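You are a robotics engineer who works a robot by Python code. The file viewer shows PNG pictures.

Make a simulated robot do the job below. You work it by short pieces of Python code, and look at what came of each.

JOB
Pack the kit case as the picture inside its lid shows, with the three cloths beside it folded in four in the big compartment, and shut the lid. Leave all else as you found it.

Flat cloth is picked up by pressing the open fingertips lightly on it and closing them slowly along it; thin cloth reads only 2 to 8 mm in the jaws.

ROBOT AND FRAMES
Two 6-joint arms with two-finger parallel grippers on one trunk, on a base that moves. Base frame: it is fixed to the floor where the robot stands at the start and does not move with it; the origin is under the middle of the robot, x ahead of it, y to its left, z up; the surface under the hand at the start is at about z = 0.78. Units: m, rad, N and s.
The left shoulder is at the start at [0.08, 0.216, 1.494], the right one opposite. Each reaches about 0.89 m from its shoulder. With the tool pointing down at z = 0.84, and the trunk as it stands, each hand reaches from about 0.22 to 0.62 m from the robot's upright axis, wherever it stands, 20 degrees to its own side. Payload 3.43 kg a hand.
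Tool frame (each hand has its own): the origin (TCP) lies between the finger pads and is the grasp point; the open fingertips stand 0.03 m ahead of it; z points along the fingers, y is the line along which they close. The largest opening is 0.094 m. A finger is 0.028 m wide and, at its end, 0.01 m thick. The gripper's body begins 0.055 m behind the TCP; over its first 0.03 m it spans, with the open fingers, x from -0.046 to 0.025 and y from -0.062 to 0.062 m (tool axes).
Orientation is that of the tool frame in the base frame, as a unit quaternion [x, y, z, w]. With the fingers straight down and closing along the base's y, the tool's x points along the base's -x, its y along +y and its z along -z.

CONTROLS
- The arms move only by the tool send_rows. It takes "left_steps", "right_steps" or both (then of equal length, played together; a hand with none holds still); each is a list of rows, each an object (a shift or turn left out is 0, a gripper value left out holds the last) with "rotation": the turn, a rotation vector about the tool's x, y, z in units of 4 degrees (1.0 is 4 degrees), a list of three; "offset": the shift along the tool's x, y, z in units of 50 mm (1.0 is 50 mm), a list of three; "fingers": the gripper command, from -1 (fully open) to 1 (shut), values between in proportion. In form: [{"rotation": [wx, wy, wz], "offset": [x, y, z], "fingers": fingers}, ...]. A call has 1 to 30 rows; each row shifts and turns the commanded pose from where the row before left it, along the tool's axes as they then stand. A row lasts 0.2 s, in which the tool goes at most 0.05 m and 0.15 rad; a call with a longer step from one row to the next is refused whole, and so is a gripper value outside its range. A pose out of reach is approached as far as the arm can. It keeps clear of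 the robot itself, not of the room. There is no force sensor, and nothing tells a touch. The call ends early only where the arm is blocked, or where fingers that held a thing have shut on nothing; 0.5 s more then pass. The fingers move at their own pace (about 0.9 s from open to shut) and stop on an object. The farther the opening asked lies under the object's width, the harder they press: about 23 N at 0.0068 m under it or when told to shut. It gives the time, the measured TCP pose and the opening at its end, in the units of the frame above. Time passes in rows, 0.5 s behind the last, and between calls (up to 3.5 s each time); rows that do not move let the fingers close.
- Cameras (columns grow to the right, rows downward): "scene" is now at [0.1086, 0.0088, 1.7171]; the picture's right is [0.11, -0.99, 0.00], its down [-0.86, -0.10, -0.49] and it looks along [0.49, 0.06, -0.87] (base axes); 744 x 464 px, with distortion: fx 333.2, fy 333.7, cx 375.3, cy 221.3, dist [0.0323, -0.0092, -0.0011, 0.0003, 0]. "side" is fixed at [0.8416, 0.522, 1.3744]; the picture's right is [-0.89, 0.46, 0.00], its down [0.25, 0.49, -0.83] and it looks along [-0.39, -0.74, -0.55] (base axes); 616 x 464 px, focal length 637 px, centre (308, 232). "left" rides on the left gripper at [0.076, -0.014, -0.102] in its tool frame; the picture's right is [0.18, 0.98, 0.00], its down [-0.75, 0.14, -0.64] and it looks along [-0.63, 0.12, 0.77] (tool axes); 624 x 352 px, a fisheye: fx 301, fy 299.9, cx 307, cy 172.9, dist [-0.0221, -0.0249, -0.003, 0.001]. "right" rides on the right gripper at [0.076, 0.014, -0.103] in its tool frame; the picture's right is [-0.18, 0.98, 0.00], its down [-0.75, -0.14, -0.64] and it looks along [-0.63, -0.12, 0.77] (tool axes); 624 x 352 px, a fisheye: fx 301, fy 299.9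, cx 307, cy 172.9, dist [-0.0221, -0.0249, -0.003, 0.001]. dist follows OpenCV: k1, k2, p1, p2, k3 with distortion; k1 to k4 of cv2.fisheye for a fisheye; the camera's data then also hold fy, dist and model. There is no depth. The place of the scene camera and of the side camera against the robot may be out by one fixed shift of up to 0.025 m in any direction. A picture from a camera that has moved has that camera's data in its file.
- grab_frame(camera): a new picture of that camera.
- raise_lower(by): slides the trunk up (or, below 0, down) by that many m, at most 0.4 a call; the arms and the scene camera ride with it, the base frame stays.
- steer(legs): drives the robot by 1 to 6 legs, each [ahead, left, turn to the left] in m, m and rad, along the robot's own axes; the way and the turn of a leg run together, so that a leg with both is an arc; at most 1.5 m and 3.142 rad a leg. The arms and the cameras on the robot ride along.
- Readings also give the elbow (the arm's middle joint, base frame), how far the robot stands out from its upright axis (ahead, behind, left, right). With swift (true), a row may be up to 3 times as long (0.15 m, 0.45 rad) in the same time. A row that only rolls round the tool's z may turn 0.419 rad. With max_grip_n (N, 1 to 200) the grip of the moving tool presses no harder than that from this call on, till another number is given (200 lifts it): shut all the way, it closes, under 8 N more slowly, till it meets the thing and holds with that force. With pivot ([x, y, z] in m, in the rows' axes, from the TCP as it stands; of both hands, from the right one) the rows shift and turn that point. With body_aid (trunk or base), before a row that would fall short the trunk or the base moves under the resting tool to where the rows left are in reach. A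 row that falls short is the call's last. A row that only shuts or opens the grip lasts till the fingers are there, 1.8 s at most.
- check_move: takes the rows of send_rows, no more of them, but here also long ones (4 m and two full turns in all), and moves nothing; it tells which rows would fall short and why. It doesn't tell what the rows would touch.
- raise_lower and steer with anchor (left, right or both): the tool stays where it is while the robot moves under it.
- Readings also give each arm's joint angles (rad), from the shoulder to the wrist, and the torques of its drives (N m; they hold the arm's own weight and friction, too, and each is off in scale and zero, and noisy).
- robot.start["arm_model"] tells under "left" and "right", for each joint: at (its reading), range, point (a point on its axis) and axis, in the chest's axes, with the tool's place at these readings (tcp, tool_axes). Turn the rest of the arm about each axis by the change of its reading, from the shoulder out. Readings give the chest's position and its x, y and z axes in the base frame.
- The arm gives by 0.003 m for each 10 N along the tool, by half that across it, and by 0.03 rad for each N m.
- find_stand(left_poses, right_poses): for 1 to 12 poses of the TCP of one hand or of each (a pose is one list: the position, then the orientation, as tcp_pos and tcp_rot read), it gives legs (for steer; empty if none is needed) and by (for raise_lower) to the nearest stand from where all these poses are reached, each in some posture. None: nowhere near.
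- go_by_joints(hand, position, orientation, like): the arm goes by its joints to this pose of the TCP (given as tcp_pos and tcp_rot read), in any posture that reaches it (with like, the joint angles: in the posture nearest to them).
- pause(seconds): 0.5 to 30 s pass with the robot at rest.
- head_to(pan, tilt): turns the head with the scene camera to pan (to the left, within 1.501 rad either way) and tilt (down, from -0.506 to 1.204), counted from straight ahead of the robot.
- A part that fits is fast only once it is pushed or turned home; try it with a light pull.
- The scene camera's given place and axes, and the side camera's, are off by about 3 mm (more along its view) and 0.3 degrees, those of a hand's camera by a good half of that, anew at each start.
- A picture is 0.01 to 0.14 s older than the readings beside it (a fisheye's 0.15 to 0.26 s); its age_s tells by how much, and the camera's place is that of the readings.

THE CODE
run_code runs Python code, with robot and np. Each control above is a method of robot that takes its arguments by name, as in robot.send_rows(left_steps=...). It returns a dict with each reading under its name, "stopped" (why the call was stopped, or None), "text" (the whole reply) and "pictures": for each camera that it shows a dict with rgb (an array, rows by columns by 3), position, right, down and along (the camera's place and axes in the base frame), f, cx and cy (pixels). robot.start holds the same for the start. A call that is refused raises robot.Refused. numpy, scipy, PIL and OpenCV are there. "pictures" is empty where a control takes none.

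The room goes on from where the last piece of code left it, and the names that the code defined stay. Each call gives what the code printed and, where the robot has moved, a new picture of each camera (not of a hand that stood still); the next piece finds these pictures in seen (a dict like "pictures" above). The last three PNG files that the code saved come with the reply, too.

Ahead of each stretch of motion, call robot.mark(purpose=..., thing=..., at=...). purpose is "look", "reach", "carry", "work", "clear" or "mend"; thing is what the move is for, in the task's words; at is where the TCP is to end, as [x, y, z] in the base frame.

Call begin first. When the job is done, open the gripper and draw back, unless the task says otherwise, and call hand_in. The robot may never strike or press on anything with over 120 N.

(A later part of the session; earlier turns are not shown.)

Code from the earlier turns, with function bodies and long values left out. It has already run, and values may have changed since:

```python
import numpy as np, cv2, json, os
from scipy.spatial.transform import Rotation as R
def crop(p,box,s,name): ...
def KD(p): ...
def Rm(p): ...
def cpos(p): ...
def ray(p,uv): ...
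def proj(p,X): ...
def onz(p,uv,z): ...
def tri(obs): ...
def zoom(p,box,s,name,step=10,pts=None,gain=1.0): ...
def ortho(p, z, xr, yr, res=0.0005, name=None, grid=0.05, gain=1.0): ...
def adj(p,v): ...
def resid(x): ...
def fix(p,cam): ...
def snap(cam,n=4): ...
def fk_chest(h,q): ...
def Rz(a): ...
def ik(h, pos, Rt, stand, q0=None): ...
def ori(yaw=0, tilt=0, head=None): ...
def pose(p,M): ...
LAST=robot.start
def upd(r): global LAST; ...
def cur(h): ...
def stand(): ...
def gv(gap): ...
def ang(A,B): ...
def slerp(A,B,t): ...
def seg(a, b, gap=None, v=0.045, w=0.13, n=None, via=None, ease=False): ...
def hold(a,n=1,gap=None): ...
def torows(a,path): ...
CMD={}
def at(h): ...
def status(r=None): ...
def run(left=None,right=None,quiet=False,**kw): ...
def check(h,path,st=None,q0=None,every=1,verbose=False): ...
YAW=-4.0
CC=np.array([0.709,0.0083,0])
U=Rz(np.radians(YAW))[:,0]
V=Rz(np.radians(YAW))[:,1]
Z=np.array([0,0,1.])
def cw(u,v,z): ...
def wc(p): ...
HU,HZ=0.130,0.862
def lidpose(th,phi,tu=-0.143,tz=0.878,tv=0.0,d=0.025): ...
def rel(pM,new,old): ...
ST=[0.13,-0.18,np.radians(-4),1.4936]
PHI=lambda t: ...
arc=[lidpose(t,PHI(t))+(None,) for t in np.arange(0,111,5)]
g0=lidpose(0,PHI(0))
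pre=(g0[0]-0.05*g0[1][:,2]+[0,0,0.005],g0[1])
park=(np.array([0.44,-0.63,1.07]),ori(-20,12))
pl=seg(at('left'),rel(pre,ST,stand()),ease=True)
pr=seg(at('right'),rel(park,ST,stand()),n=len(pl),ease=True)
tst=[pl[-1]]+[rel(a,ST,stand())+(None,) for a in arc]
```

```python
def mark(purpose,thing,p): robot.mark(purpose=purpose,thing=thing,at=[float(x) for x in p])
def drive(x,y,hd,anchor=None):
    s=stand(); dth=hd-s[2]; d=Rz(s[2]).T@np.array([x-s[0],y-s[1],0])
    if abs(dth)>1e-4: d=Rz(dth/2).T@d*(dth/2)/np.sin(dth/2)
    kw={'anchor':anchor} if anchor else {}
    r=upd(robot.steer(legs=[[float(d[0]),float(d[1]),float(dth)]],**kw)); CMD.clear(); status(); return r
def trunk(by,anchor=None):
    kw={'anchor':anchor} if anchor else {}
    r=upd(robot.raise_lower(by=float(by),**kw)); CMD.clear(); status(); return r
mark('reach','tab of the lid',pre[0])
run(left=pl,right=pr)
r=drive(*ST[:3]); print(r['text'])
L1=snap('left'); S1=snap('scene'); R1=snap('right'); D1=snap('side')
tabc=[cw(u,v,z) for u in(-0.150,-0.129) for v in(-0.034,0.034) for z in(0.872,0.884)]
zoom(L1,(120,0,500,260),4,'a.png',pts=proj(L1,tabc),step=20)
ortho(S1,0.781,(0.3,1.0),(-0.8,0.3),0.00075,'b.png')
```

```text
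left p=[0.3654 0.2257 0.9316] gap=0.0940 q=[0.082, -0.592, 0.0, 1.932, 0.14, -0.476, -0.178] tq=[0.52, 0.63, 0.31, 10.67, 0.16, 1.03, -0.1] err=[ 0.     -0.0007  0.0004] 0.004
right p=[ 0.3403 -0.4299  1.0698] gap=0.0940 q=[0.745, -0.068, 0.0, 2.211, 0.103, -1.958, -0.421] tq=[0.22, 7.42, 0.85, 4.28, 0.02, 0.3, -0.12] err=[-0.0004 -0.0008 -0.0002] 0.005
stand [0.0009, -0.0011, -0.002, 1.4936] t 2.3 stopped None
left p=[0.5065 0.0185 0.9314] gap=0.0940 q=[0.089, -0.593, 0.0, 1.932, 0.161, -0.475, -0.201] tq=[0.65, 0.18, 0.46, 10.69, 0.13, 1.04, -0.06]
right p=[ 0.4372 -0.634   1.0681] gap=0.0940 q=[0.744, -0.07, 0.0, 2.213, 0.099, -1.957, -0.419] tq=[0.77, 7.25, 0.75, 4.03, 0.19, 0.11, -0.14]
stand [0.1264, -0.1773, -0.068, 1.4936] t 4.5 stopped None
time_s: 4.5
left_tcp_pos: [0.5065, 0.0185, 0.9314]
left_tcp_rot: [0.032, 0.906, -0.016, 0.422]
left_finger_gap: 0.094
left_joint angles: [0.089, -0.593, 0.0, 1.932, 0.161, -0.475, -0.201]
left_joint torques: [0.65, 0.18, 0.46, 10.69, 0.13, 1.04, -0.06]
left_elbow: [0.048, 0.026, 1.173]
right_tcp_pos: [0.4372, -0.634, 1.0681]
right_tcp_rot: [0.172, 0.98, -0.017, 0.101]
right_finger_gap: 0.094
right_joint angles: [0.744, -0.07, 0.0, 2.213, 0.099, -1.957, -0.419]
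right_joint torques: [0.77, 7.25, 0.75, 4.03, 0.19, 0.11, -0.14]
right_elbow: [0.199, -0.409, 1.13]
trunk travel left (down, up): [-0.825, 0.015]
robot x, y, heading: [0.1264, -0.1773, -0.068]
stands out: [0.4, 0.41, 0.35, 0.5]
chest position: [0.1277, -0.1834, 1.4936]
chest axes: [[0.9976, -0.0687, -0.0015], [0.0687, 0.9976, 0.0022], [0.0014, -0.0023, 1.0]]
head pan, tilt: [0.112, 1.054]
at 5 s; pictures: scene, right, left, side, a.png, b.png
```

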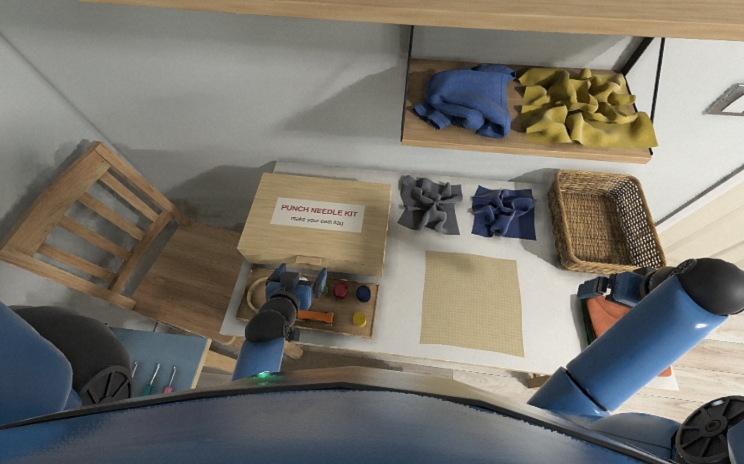

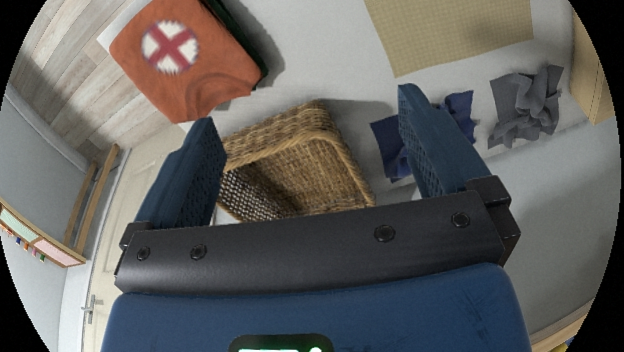

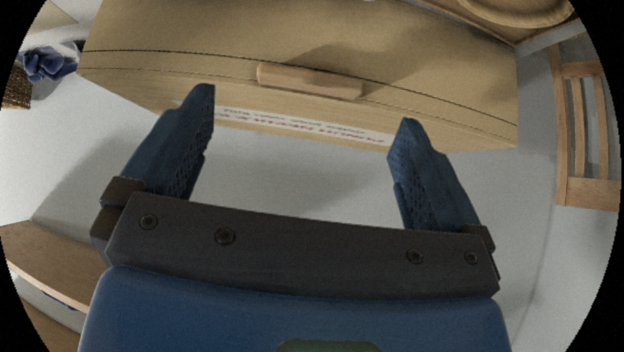

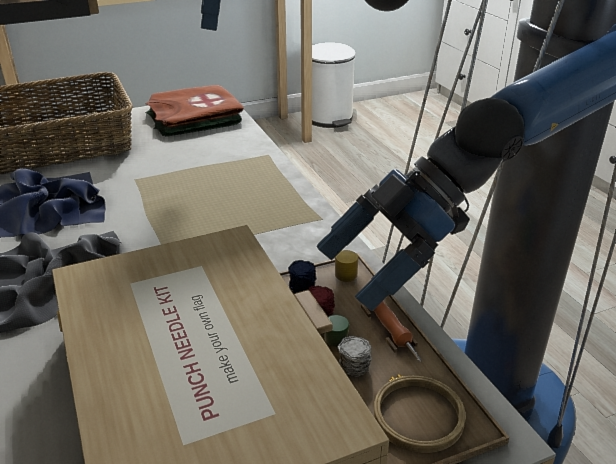

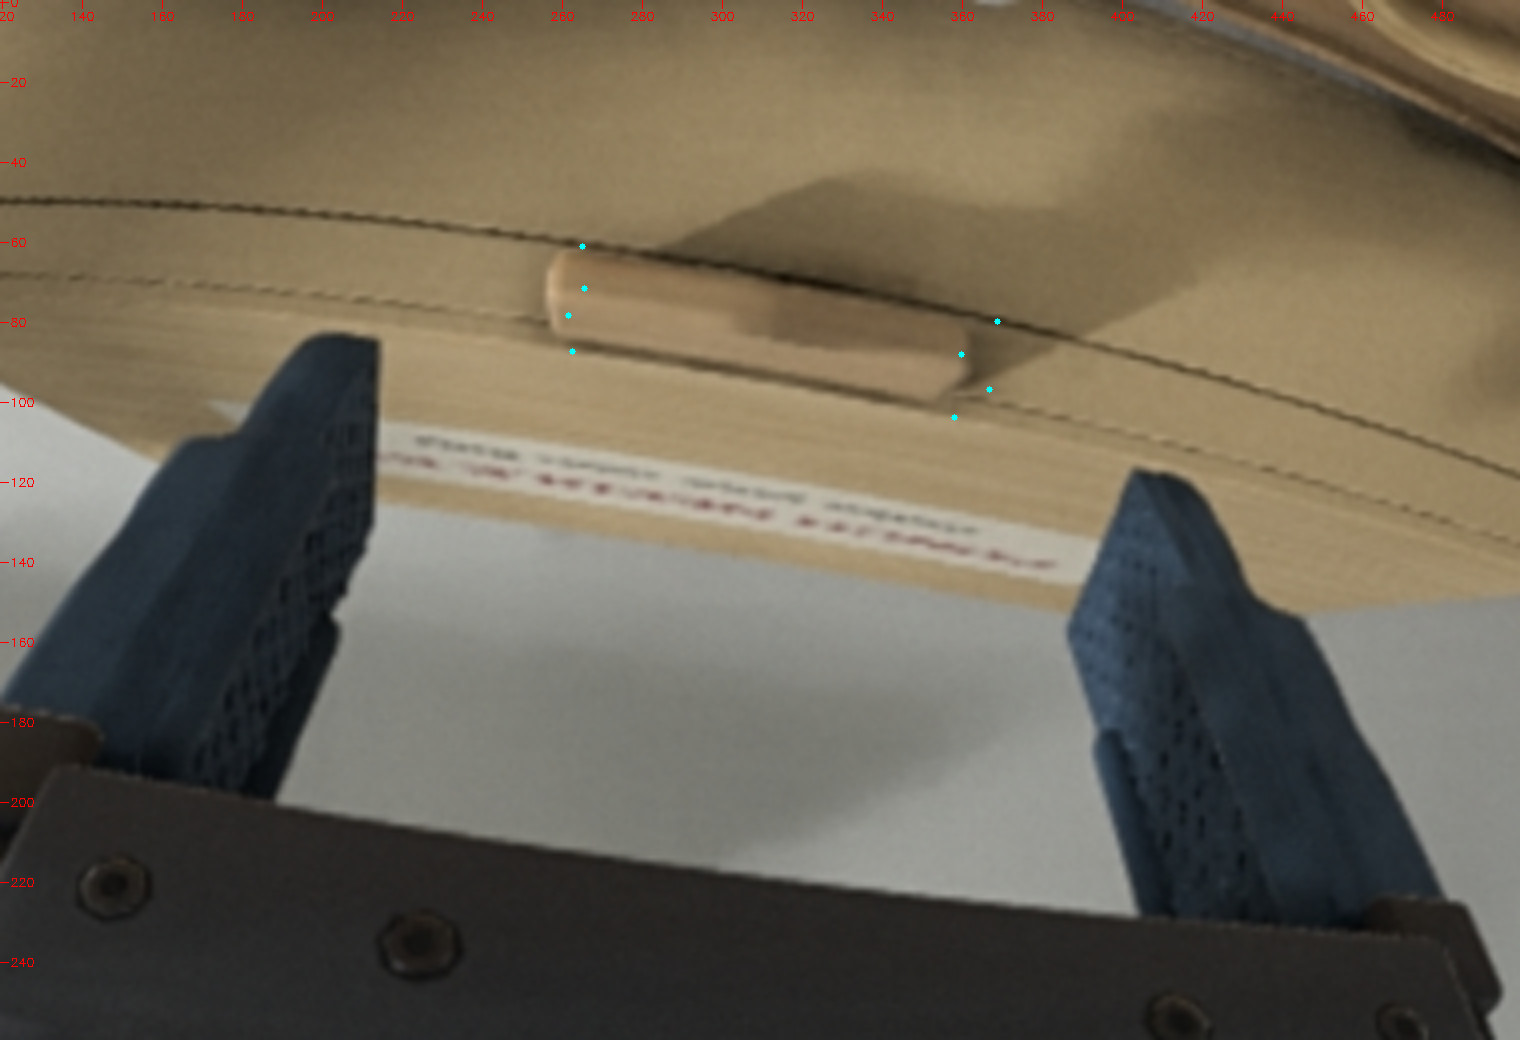

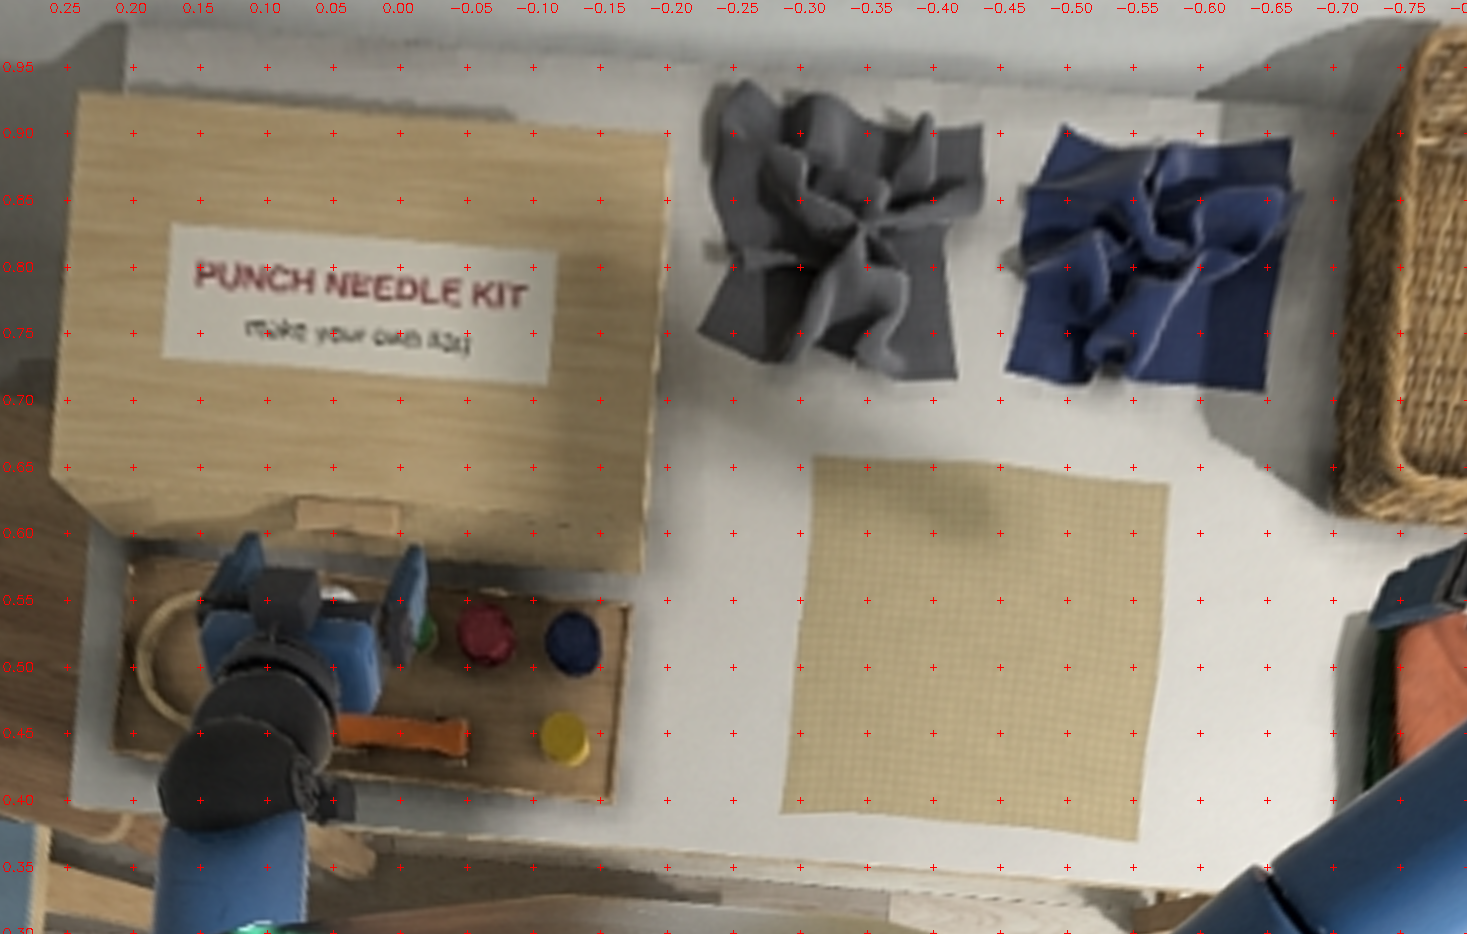

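```python
zoom(L1,(0,180,160,352),6,'a.png',gain=1.4)
zoom(S1,(0,0,744,180),2,'b.png',step=20)
zoom(R1,(470,230,624,352),6,'c.png',gain=1.6)
for x in (0.66,0.70,0.74,0.78):
    d=ray(S1,[(90,2),(400,24),(740,37)]); o=cpos(S1); t=((x-CC[0])-(o-CC)@U)/(d@U); print(x,(o+d*t[:,None]).round(3).tolist())
```

```text
0.66 [[0.673, 0.201, 1.465], [0.646, -0.192, 1.465], [0.619, -0.572, 1.47]]
0.7 [[0.716, 0.238, 1.441], [0.686, -0.193, 1.441], [0.657, -0.61, 1.447]]
0.74 [[0.759, 0.275, 1.418], [0.726, -0.194, 1.418], [0.694, -0.649, 1.424]]
0.78 [[0.801, 0.312, 1.394], [0.766, -0.195, 1.394], [0.732, -0.687, 1.4]]
at 5 s; pictures: a.png, b.png, c.png
```

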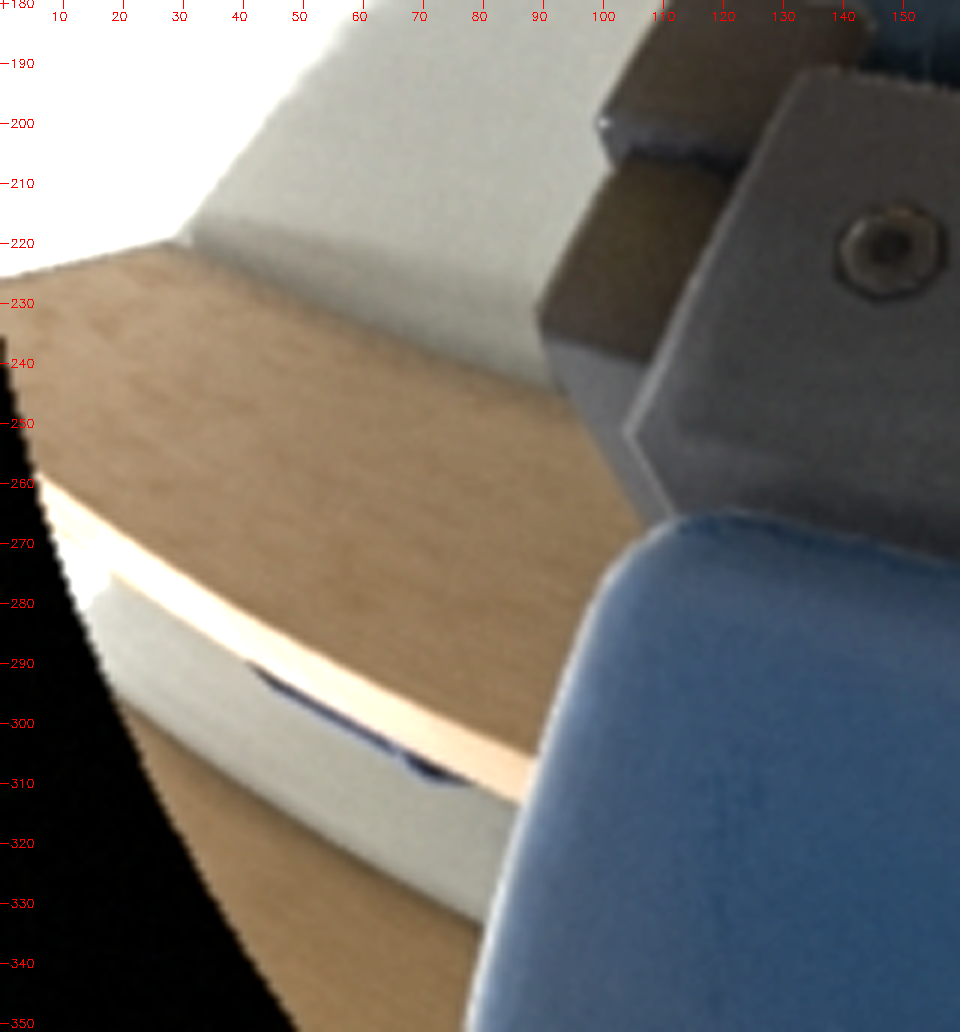

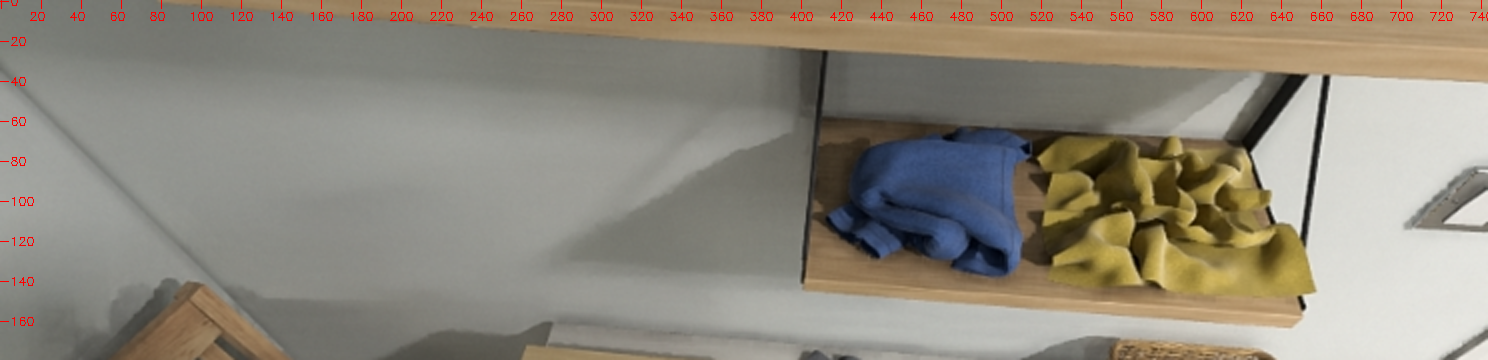

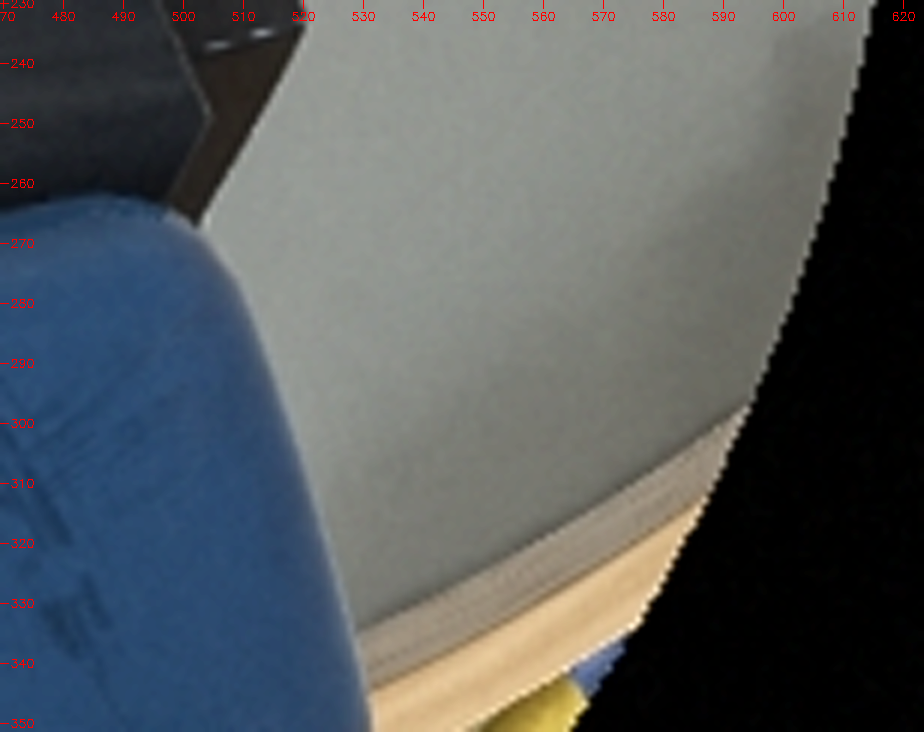

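```python
def onu(p,uv,u):
    d=ray(p,uv); o=cpos(p); t=(u-(o-CC)@U)/(d@U); return o+d*t[:,None]
print(wc([0.9805,0.2072,0.78]),wc([0.9312,-0.6069,0.78]))
print('upper',onu(L1,[(22,297),(50,317),(78,333)],0.26)); print('lower',onu(L1,[(40,224),(90,244)],0.26))
print('lower front',onu(L1,[(10,261),(50,287),(88,305)],0.016), onu(S1,[(401,145),(648,163)],0.016))
print('seam',[wc(x) for x in onu(L1,[(130,50),(240,58),(400,87),(490,115)],-0.1287)])
print('seam2',[wc(x) for x in onu(L1,[(130,68),(240,78),(400,106),(490,133)],-0.1287)])
print('tab',[wc(x) for x in onu(L1,[(258,63),(256.5,72),(362,82),(362,92)],-0.150)],[wc(x) for x in onu(L1,[(259,84),(355,100)],-0.130)])
print('corners',[wc(x) for x in onu(L1,[(76,73),(517,147)],-0.1287)])
```

```text
[0.257  0.2174 0.78  ] [ 0.2646 -0.5982  0.78  ]
upper [[ 0.9128 -0.8038  1.4579]
 [ 0.9238 -0.6466  1.4624]
 [ 0.9325 -0.5233  1.4641]]
lower [[ 0.9249 -0.6317  1.1672]
 [ 0.9386 -0.4353  1.1704]]
lower front [[ 0.6902 -0.49    1.1766]
 [ 0.6997 -0.3543  1.1782]
 [ 0.706  -0.2646  1.1776]] [[ 0.7097 -0.211   1.1825]
 [ 0.6763 -0.689   1.1846]]
seam [array([-0.1287, -0.146 ,  0.863 ]), array([-0.1287, -0.054 ,  0.8641]), array([-0.1287,  0.0653,  0.8637]), array([-0.1287,  0.1569,  0.8646])]
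seam2 [array([-0.1287, -0.1408,  0.8782]), array([-0.1287, -0.051 ,  0.8792]), array([-0.1287,  0.0666,  0.8787]), array([-0.1287,  0.1576,  0.8807])]
tab [array([-0.15  , -0.0382,  0.874 ]), array([-0.15  , -0.038 ,  0.8802]), array([-0.15  ,  0.0295,  0.8745]), array([-0.15  ,  0.0303,  0.8814])] [array([-0.13  , -0.0368,  0.8821]), array([-0.13  ,  0.0312,  0.8819])]
corners [array([-0.1287, -0.2005,  0.8828]), array([-0.1287,  0.1962,  0.8857])]
at 5 s; pictures: none, as the robot has not moved
```

```python
TV=-0.003
LP=lambda t:lidpose(t,PHI(t),tu=-0.1435,tz=0.8775,tv=TV)
g0=LP(0)
mark('reach','tab of the lid',g0[0])
run(left=seg(at('left'),g0,gap=0.088,v=0.025,ease=True)+hold(g0,1,0.0),max_grip_n=18)
L2=snap('left',2); zoom(L2,(150,30,470,230),4,'a.png',step=20)
```

```text
left p=[0.5454 0.0199 0.894 ] gap=0.0699 q=[0.072, -0.452, 0.0, 1.737, 0.141, -0.419, -0.176] tq=[-0.58, 2.16, 0.25, 10.0, 0.37, 1.09, 0.06] err=[-0.0011  0.0032  0.0004] 0.002
right p=[ 0.4357 -0.6307  1.0699] gap=0.0940 q=[0.744, -0.07, 0.0, 2.213, 0.099, -1.957, -0.419] tq=[0.63, 7.13, 0.78, 4.19, 0.08, 0.26, -0.15]
stand [0.1261, -0.1768, -0.068, 1.4936] t 6.7 stopped None
at 7 s; pictures: scene, right, left, side, a.png
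```

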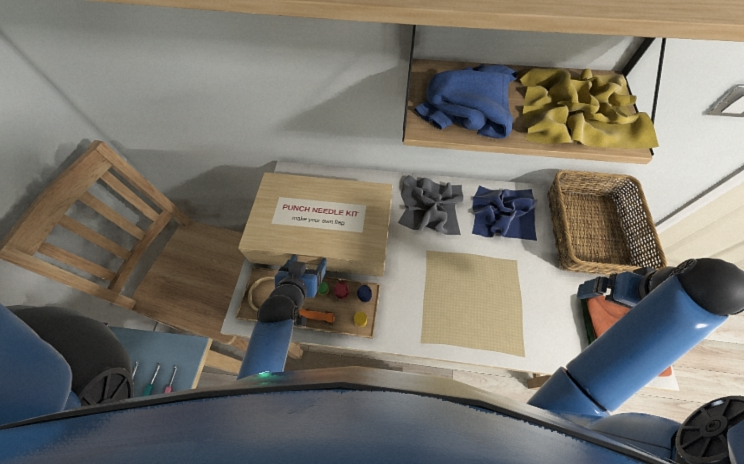

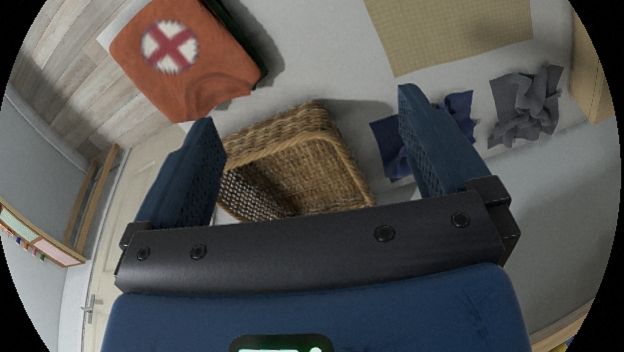

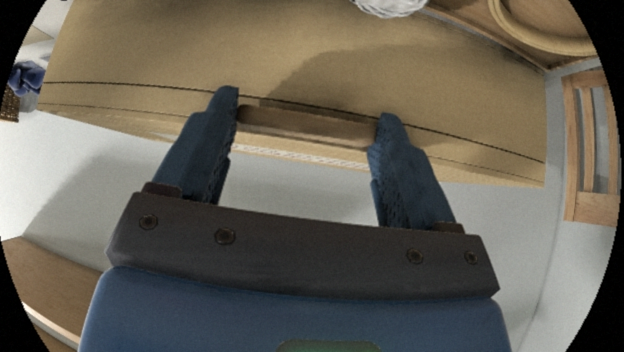

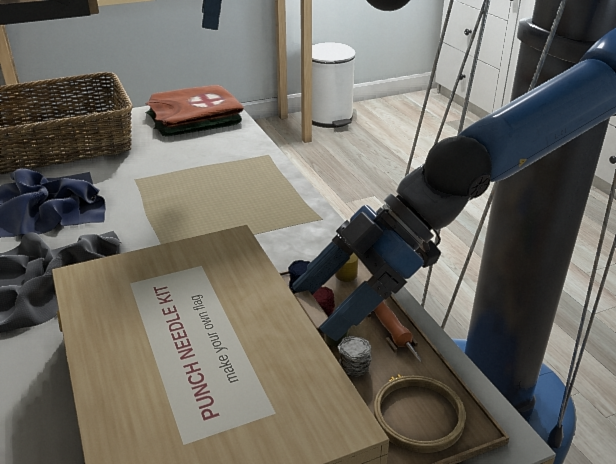

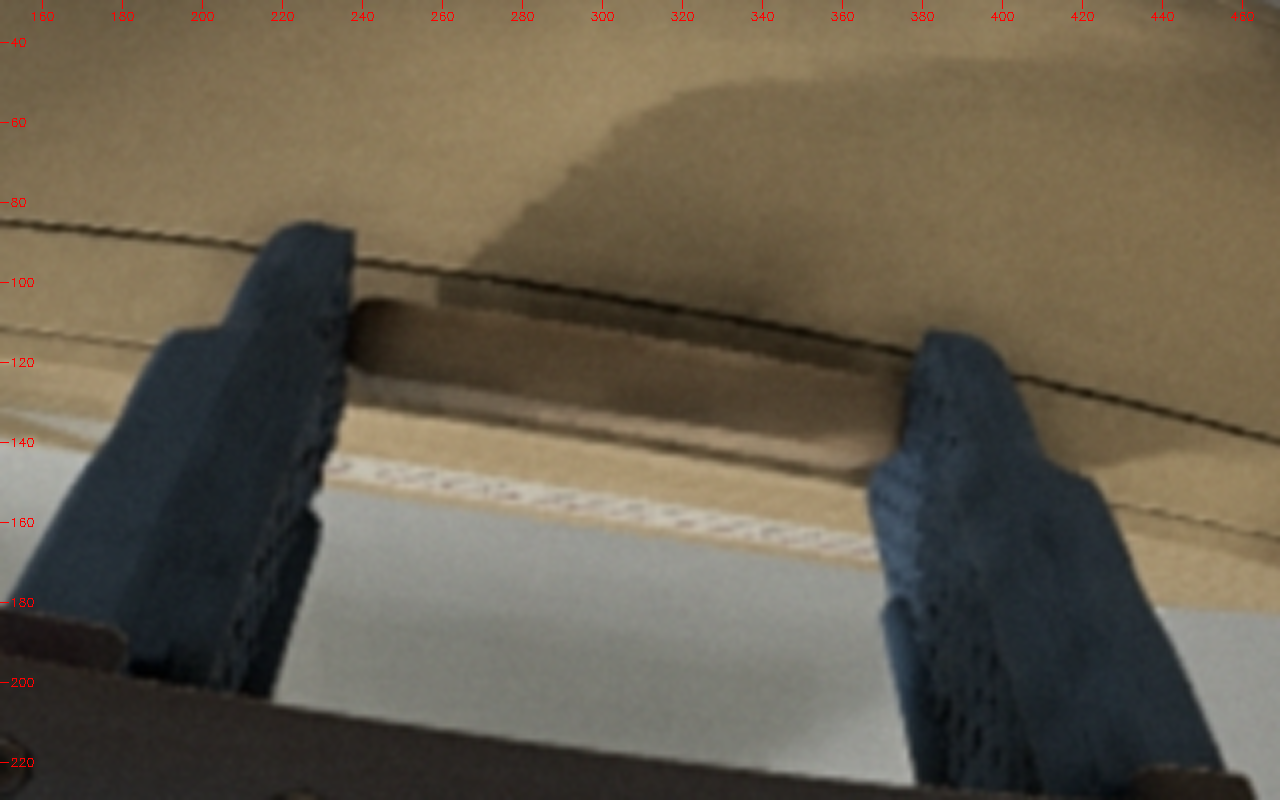

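```python
CMD.clear(); TV=0.0
def eased(a,b,n): 
    u=np.arange(1,n+1)/n; return a+(b-a)*(0.4*u+0.6*(0.5-0.5*np.cos(np.pi*u)))
path=[LP(t)+(None,) for t in eased(0,93,22)]
mark('work','open the lid',path[-1][0])
run(left=path)
L3=snap('left',2); S3=snap('scene'); zoom(S3,(220,60,440,300),5,'a.png',step=20)
```

```text
left p=[ 0.8563 -0.0012  1.1602] gap=0.0699 q=[0.021, 0.634, 0.0, 1.433, 0.007, -1.58, -0.017] tq=[-2.68, 17.61, 0.95, 8.27, 1.04, 0.37, -0.11] err=[-0.0005  0.0008  0.0037] 0.005
right p=[ 0.4357 -0.6306  1.0699] gap=0.0940 q=[0.744, -0.07, 0.0, 2.213, 0.099, -1.957, -0.419] tq=[0.5, 7.52, 0.87, 4.15, 0.05, 0.17, -0.15]
stand [0.1261, -0.1769, -0.068, 1.4936] t 11.5 stopped None
at 12 s; pictures: scene, left, side, a.png
```

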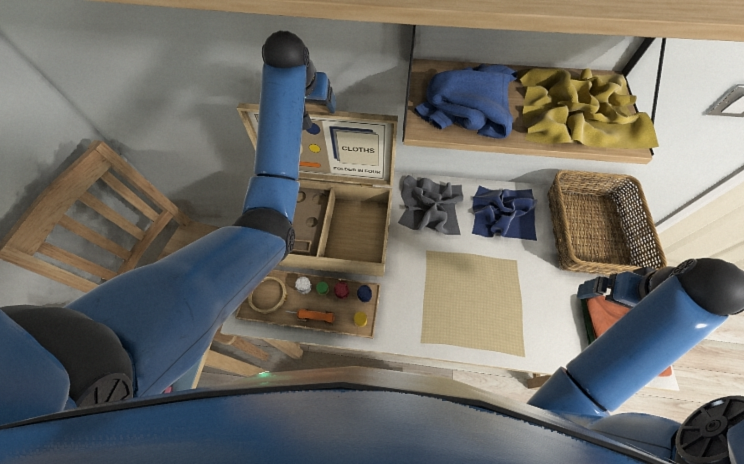

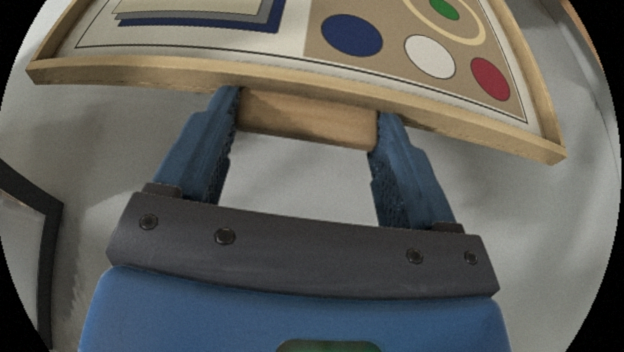

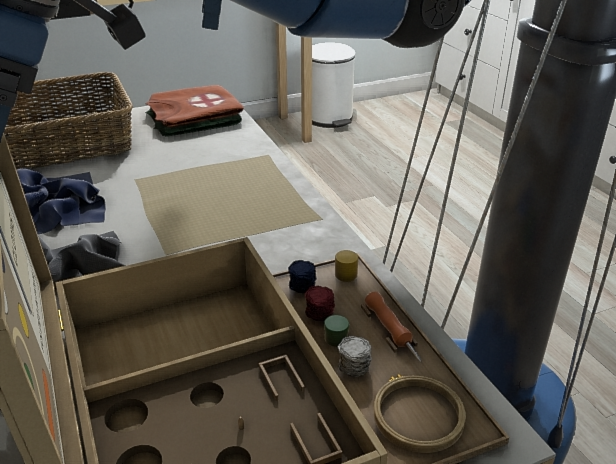

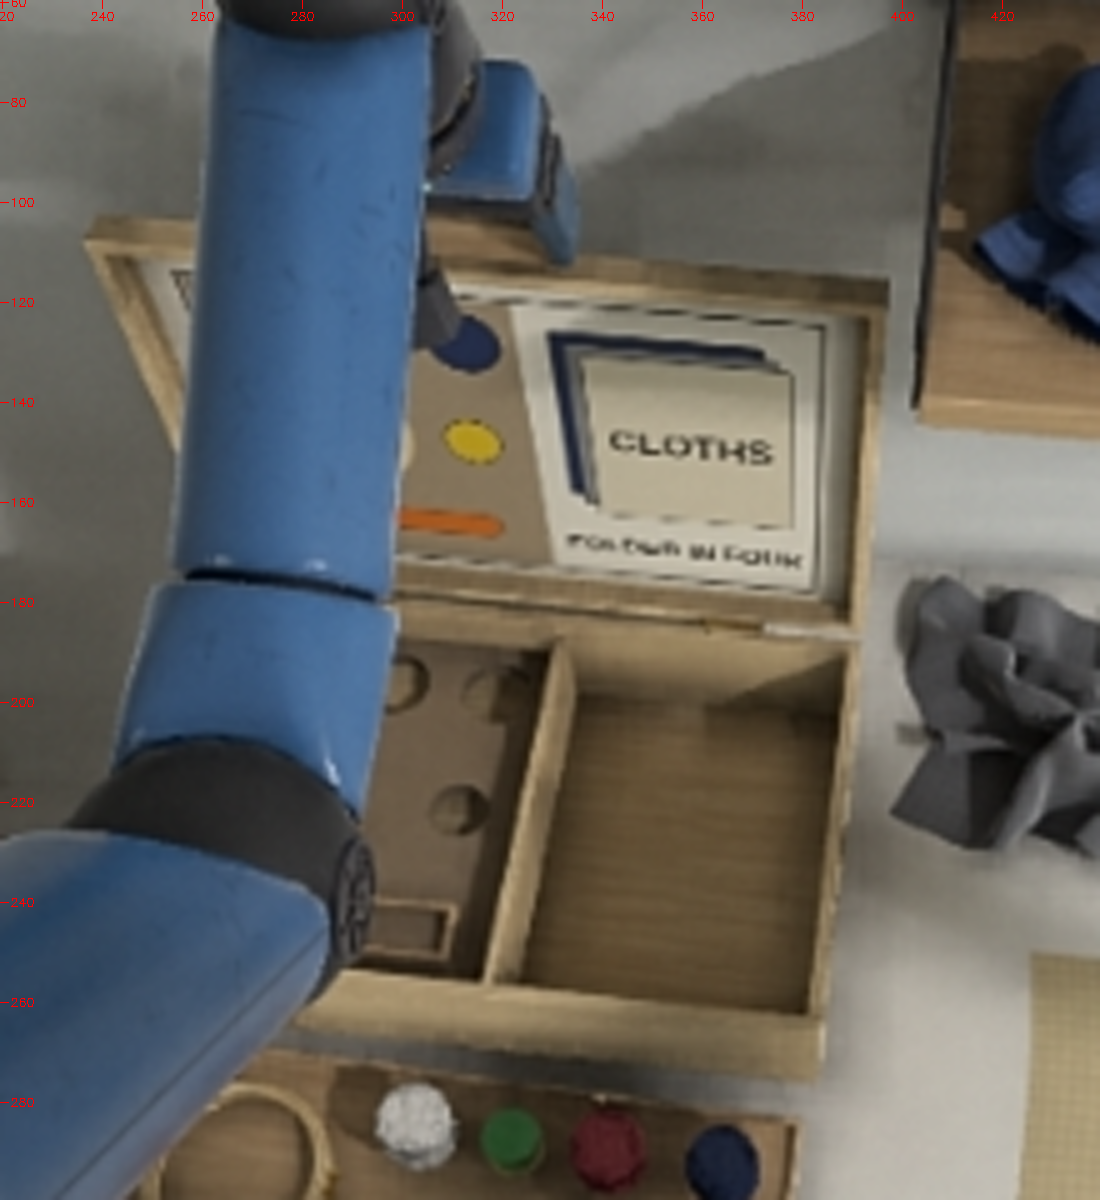

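```python
a=LP(95)
mark('clear','lid',a[0])
run(left=seg(at('left'),a,n=1)+hold(a,1,0.094))
L4=snap('left',2); S4=snap('scene'); zoom(S4,(220,60,440,300),4,'a.png',step=20)
```

```text
left p=[ 0.8651 -0.0048  1.1571] gap=0.0936 q=[0.019, 0.658, 0.0, 1.379, 0.012, -1.555, -0.023] tq=[1.43, 19.33, 1.0, 9.31, 0.01, 0.35, -0.18] err=[-0.0014 -0.0021  0.0018] 0.007
right p=[ 0.4355 -0.6315  1.0698] gap=0.0940 q=[0.744, -0.07, 0.0, 2.213, 0.099, -1.957, -0.419] tq=[0.58, 7.05, 0.62, 4.08, 0.06, 0.26, -0.16]
stand [0.1261, -0.177, -0.068, 1.4936] t 12.8 stopped None
at 13 s; pictures: scene, left, side, a.png
```

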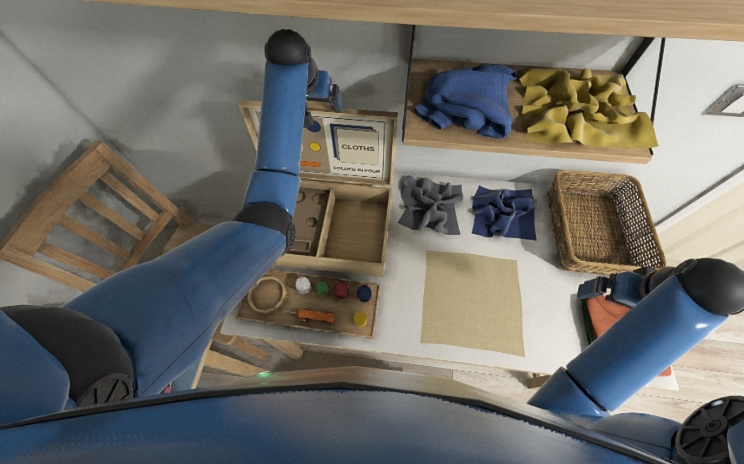

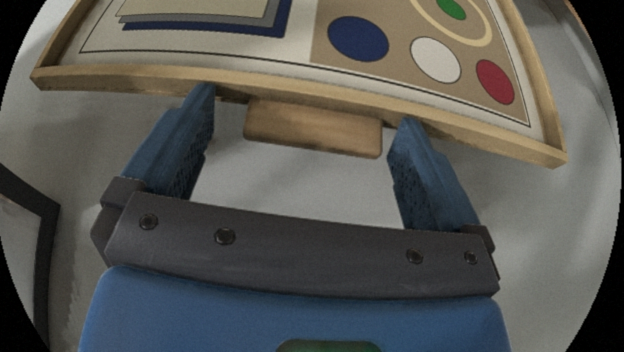

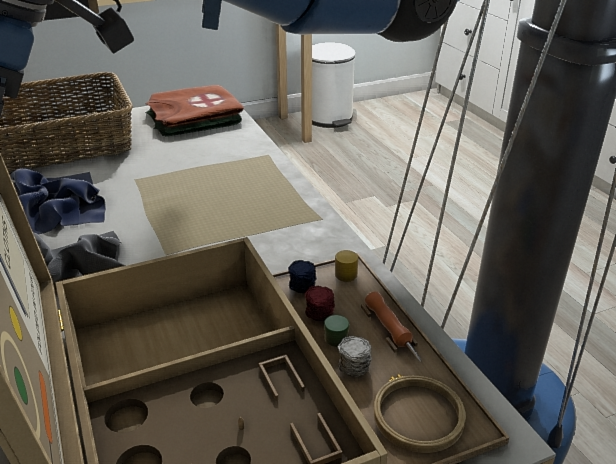

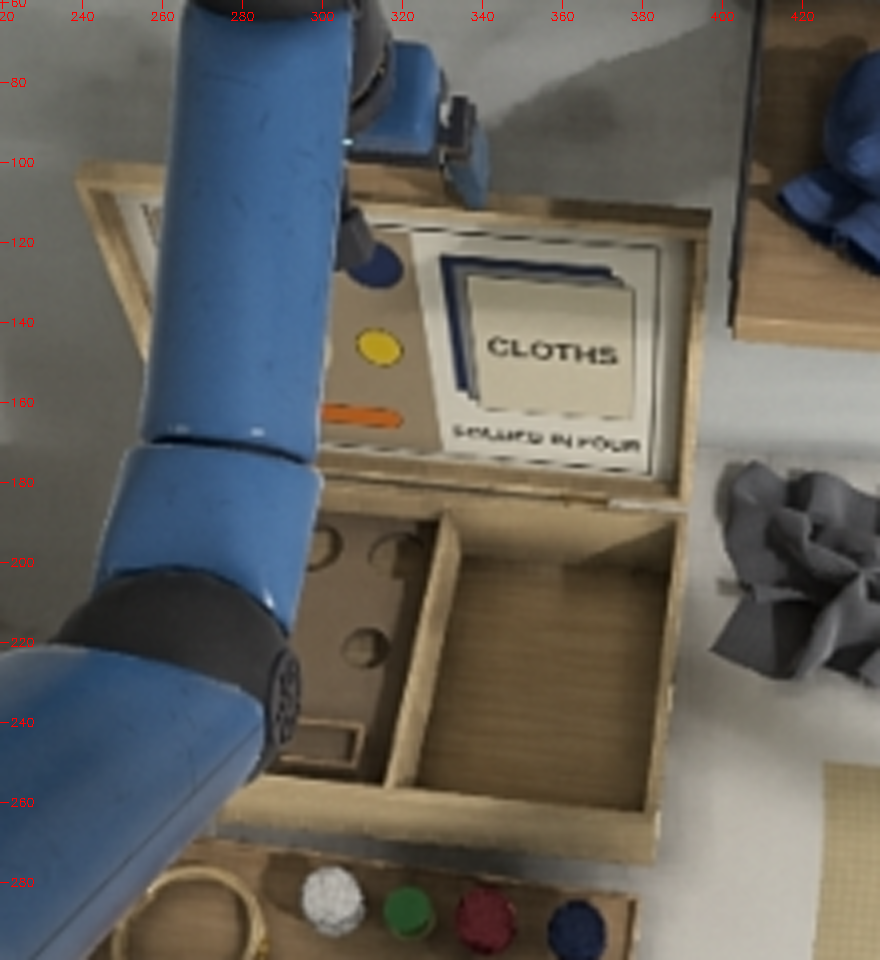

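```python
L4=snap('left',3); S4=snap('scene'); D4=snap('side')
def lidpt(u,v,z,th):
    a=np.radians(th); du,dz=u-HU,z-HZ
    return cw(HU+du*np.cos(a)+dz*np.sin(a),v,HZ-du*np.sin(a)+dz*np.cos(a))
pts=[lidpt(-0.1287,v,z,95) for v in(-0.198,0.198) for z in(0.864,0.886)]
zoom(L4,(0,0,624,200),2.4,'a.png',step=20,pts=proj(L4,pts))
zoom(S4,(220,60,440,300),4,'b.png',step=20,pts=proj(S4,pts))
zoom(D4,(0,220,400,464),3.8,'c.png',gain=1.6)
print(robot.grab_frame(camera='left')['text'])
```

```text
taken
at 13 s; pictures: a.png, b.png, c.png
```

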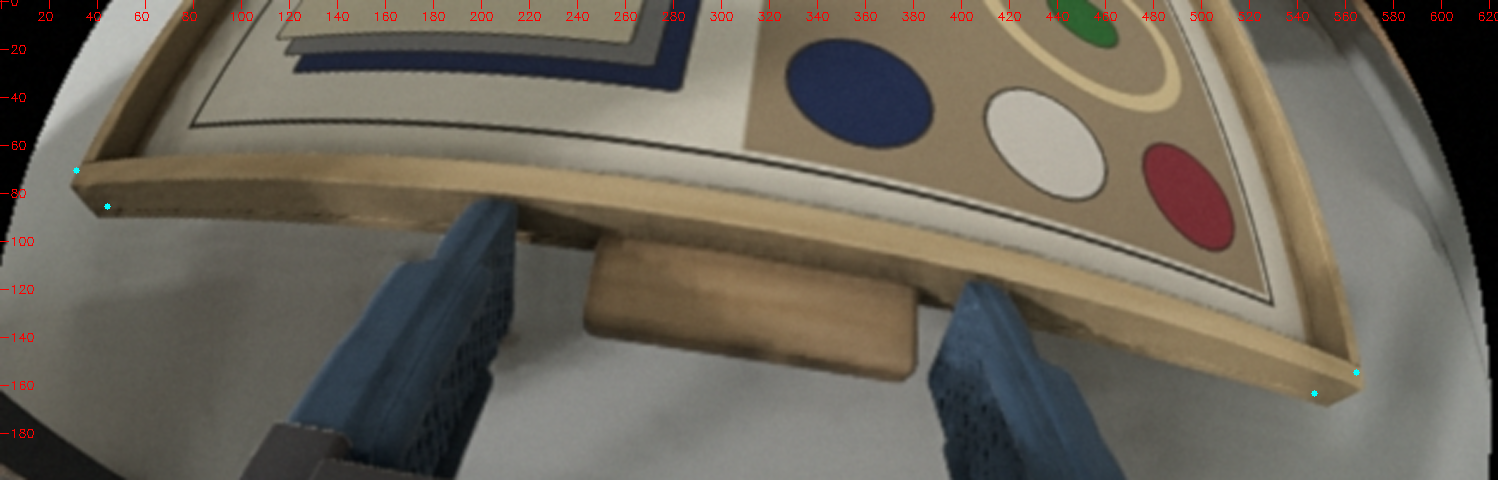

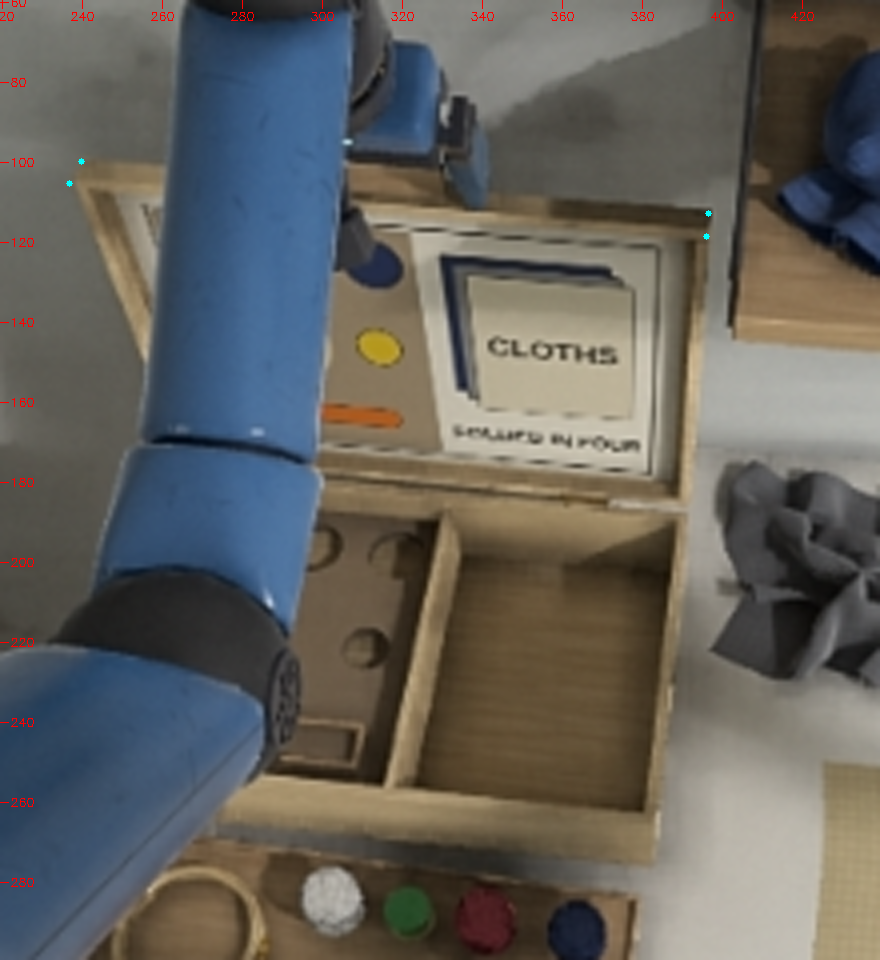

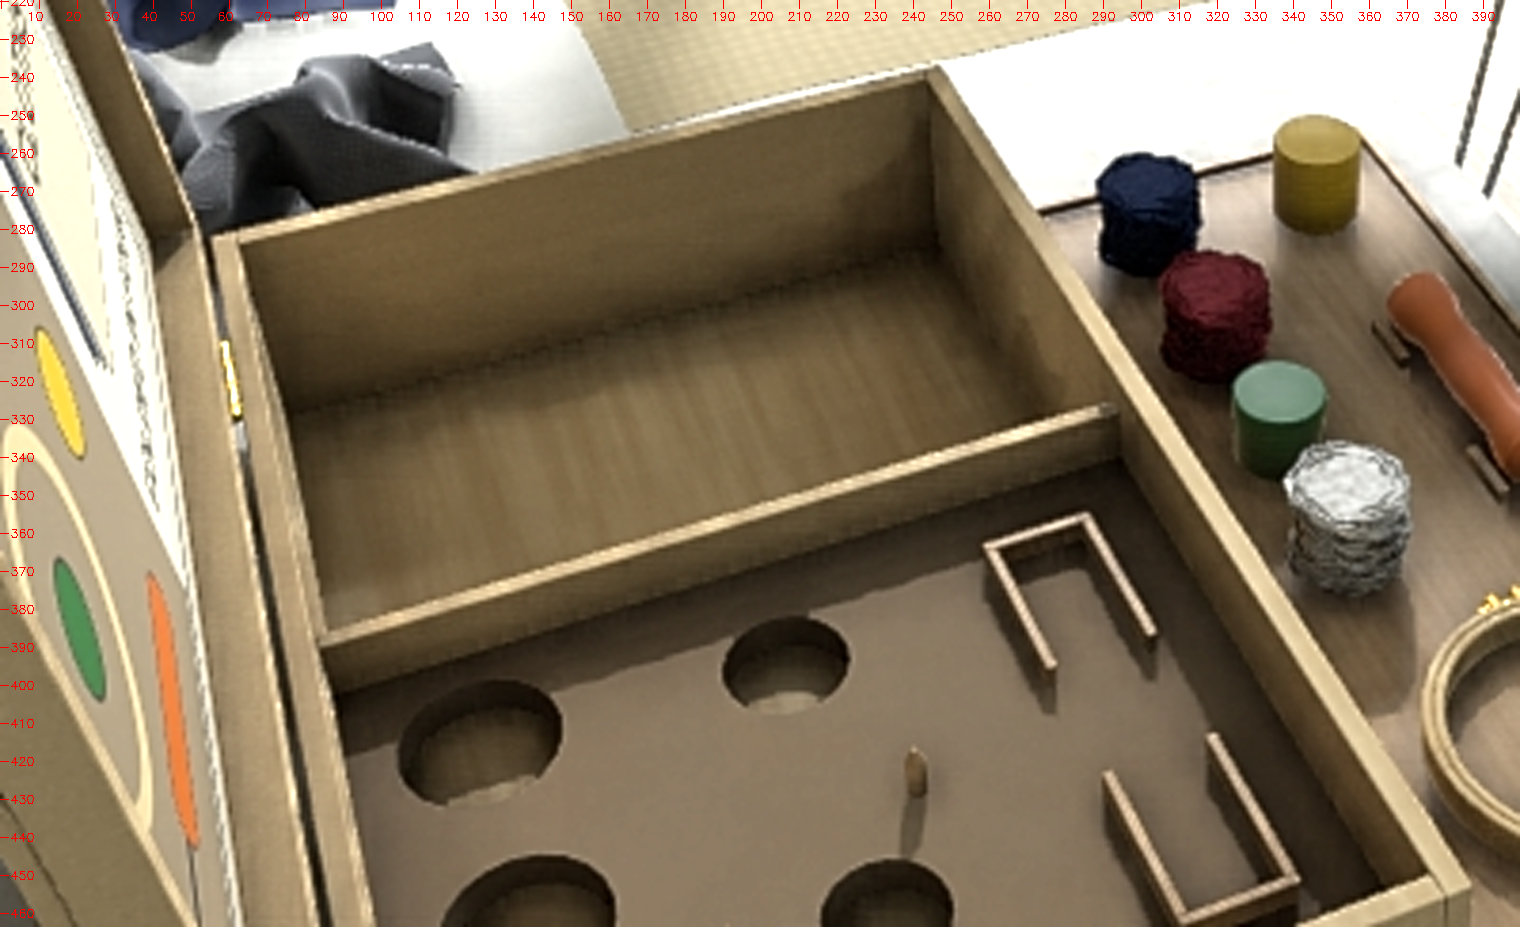

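```python
a=at('left'); b=(a[0]-0.03*a[1][:,2],a[1]); c=(np.array([0.60,0.07,1.0]),ori(YAW,15))
path=seg(a,b,n=2)+seg(b,c,via=[b[0]+[-0.12,0.01,0.03]],ease=True)
check('left',path)
mark('clear','lid',c[0])
run(left=path)
L5=snap('left',4); S5=snap('scene',6); D5=snap('side')
zoom(S5,(220,80,420,300),6,'a.png',step=20)
zoom(L5,(80,0,560,230),3.2,'b.png',step=20,gain=1.3)
```

```text
left rows 12 worst 0.0000 qmin [ 0.02 -0.06  0.    1.42  0.01 -1.87 -0.18] qmax [ 0.19  0.66  0.    2.    0.05 -1.6  -0.02] elbow zmin 1.13 max dq 0.11
left p=[0.5994 0.069  0.9995] gap=0.0940 q=[0.201, -0.056, 0.0, 1.957, 0.054, -1.646, -0.192] tq=[0.29, 9.92, 0.79, 10.74, 0.2, 0.49, -0.07] err=[-0.0006 -0.001  -0.0005] 0.003
right p=[ 0.4359 -0.6314  1.0695] gap=0.0940 q=[0.744, -0.07, 0.0, 2.213, 0.099, -1.957, -0.419] tq=[0.6, 7.24, 0.83, 4.26, 0.08, 0.24, -0.17]
stand [0.1261, -0.1769, -0.068, 1.4936] t 15.7 stopped None
at 16 s; pictures: scene, left, side, a.png, b.png
```

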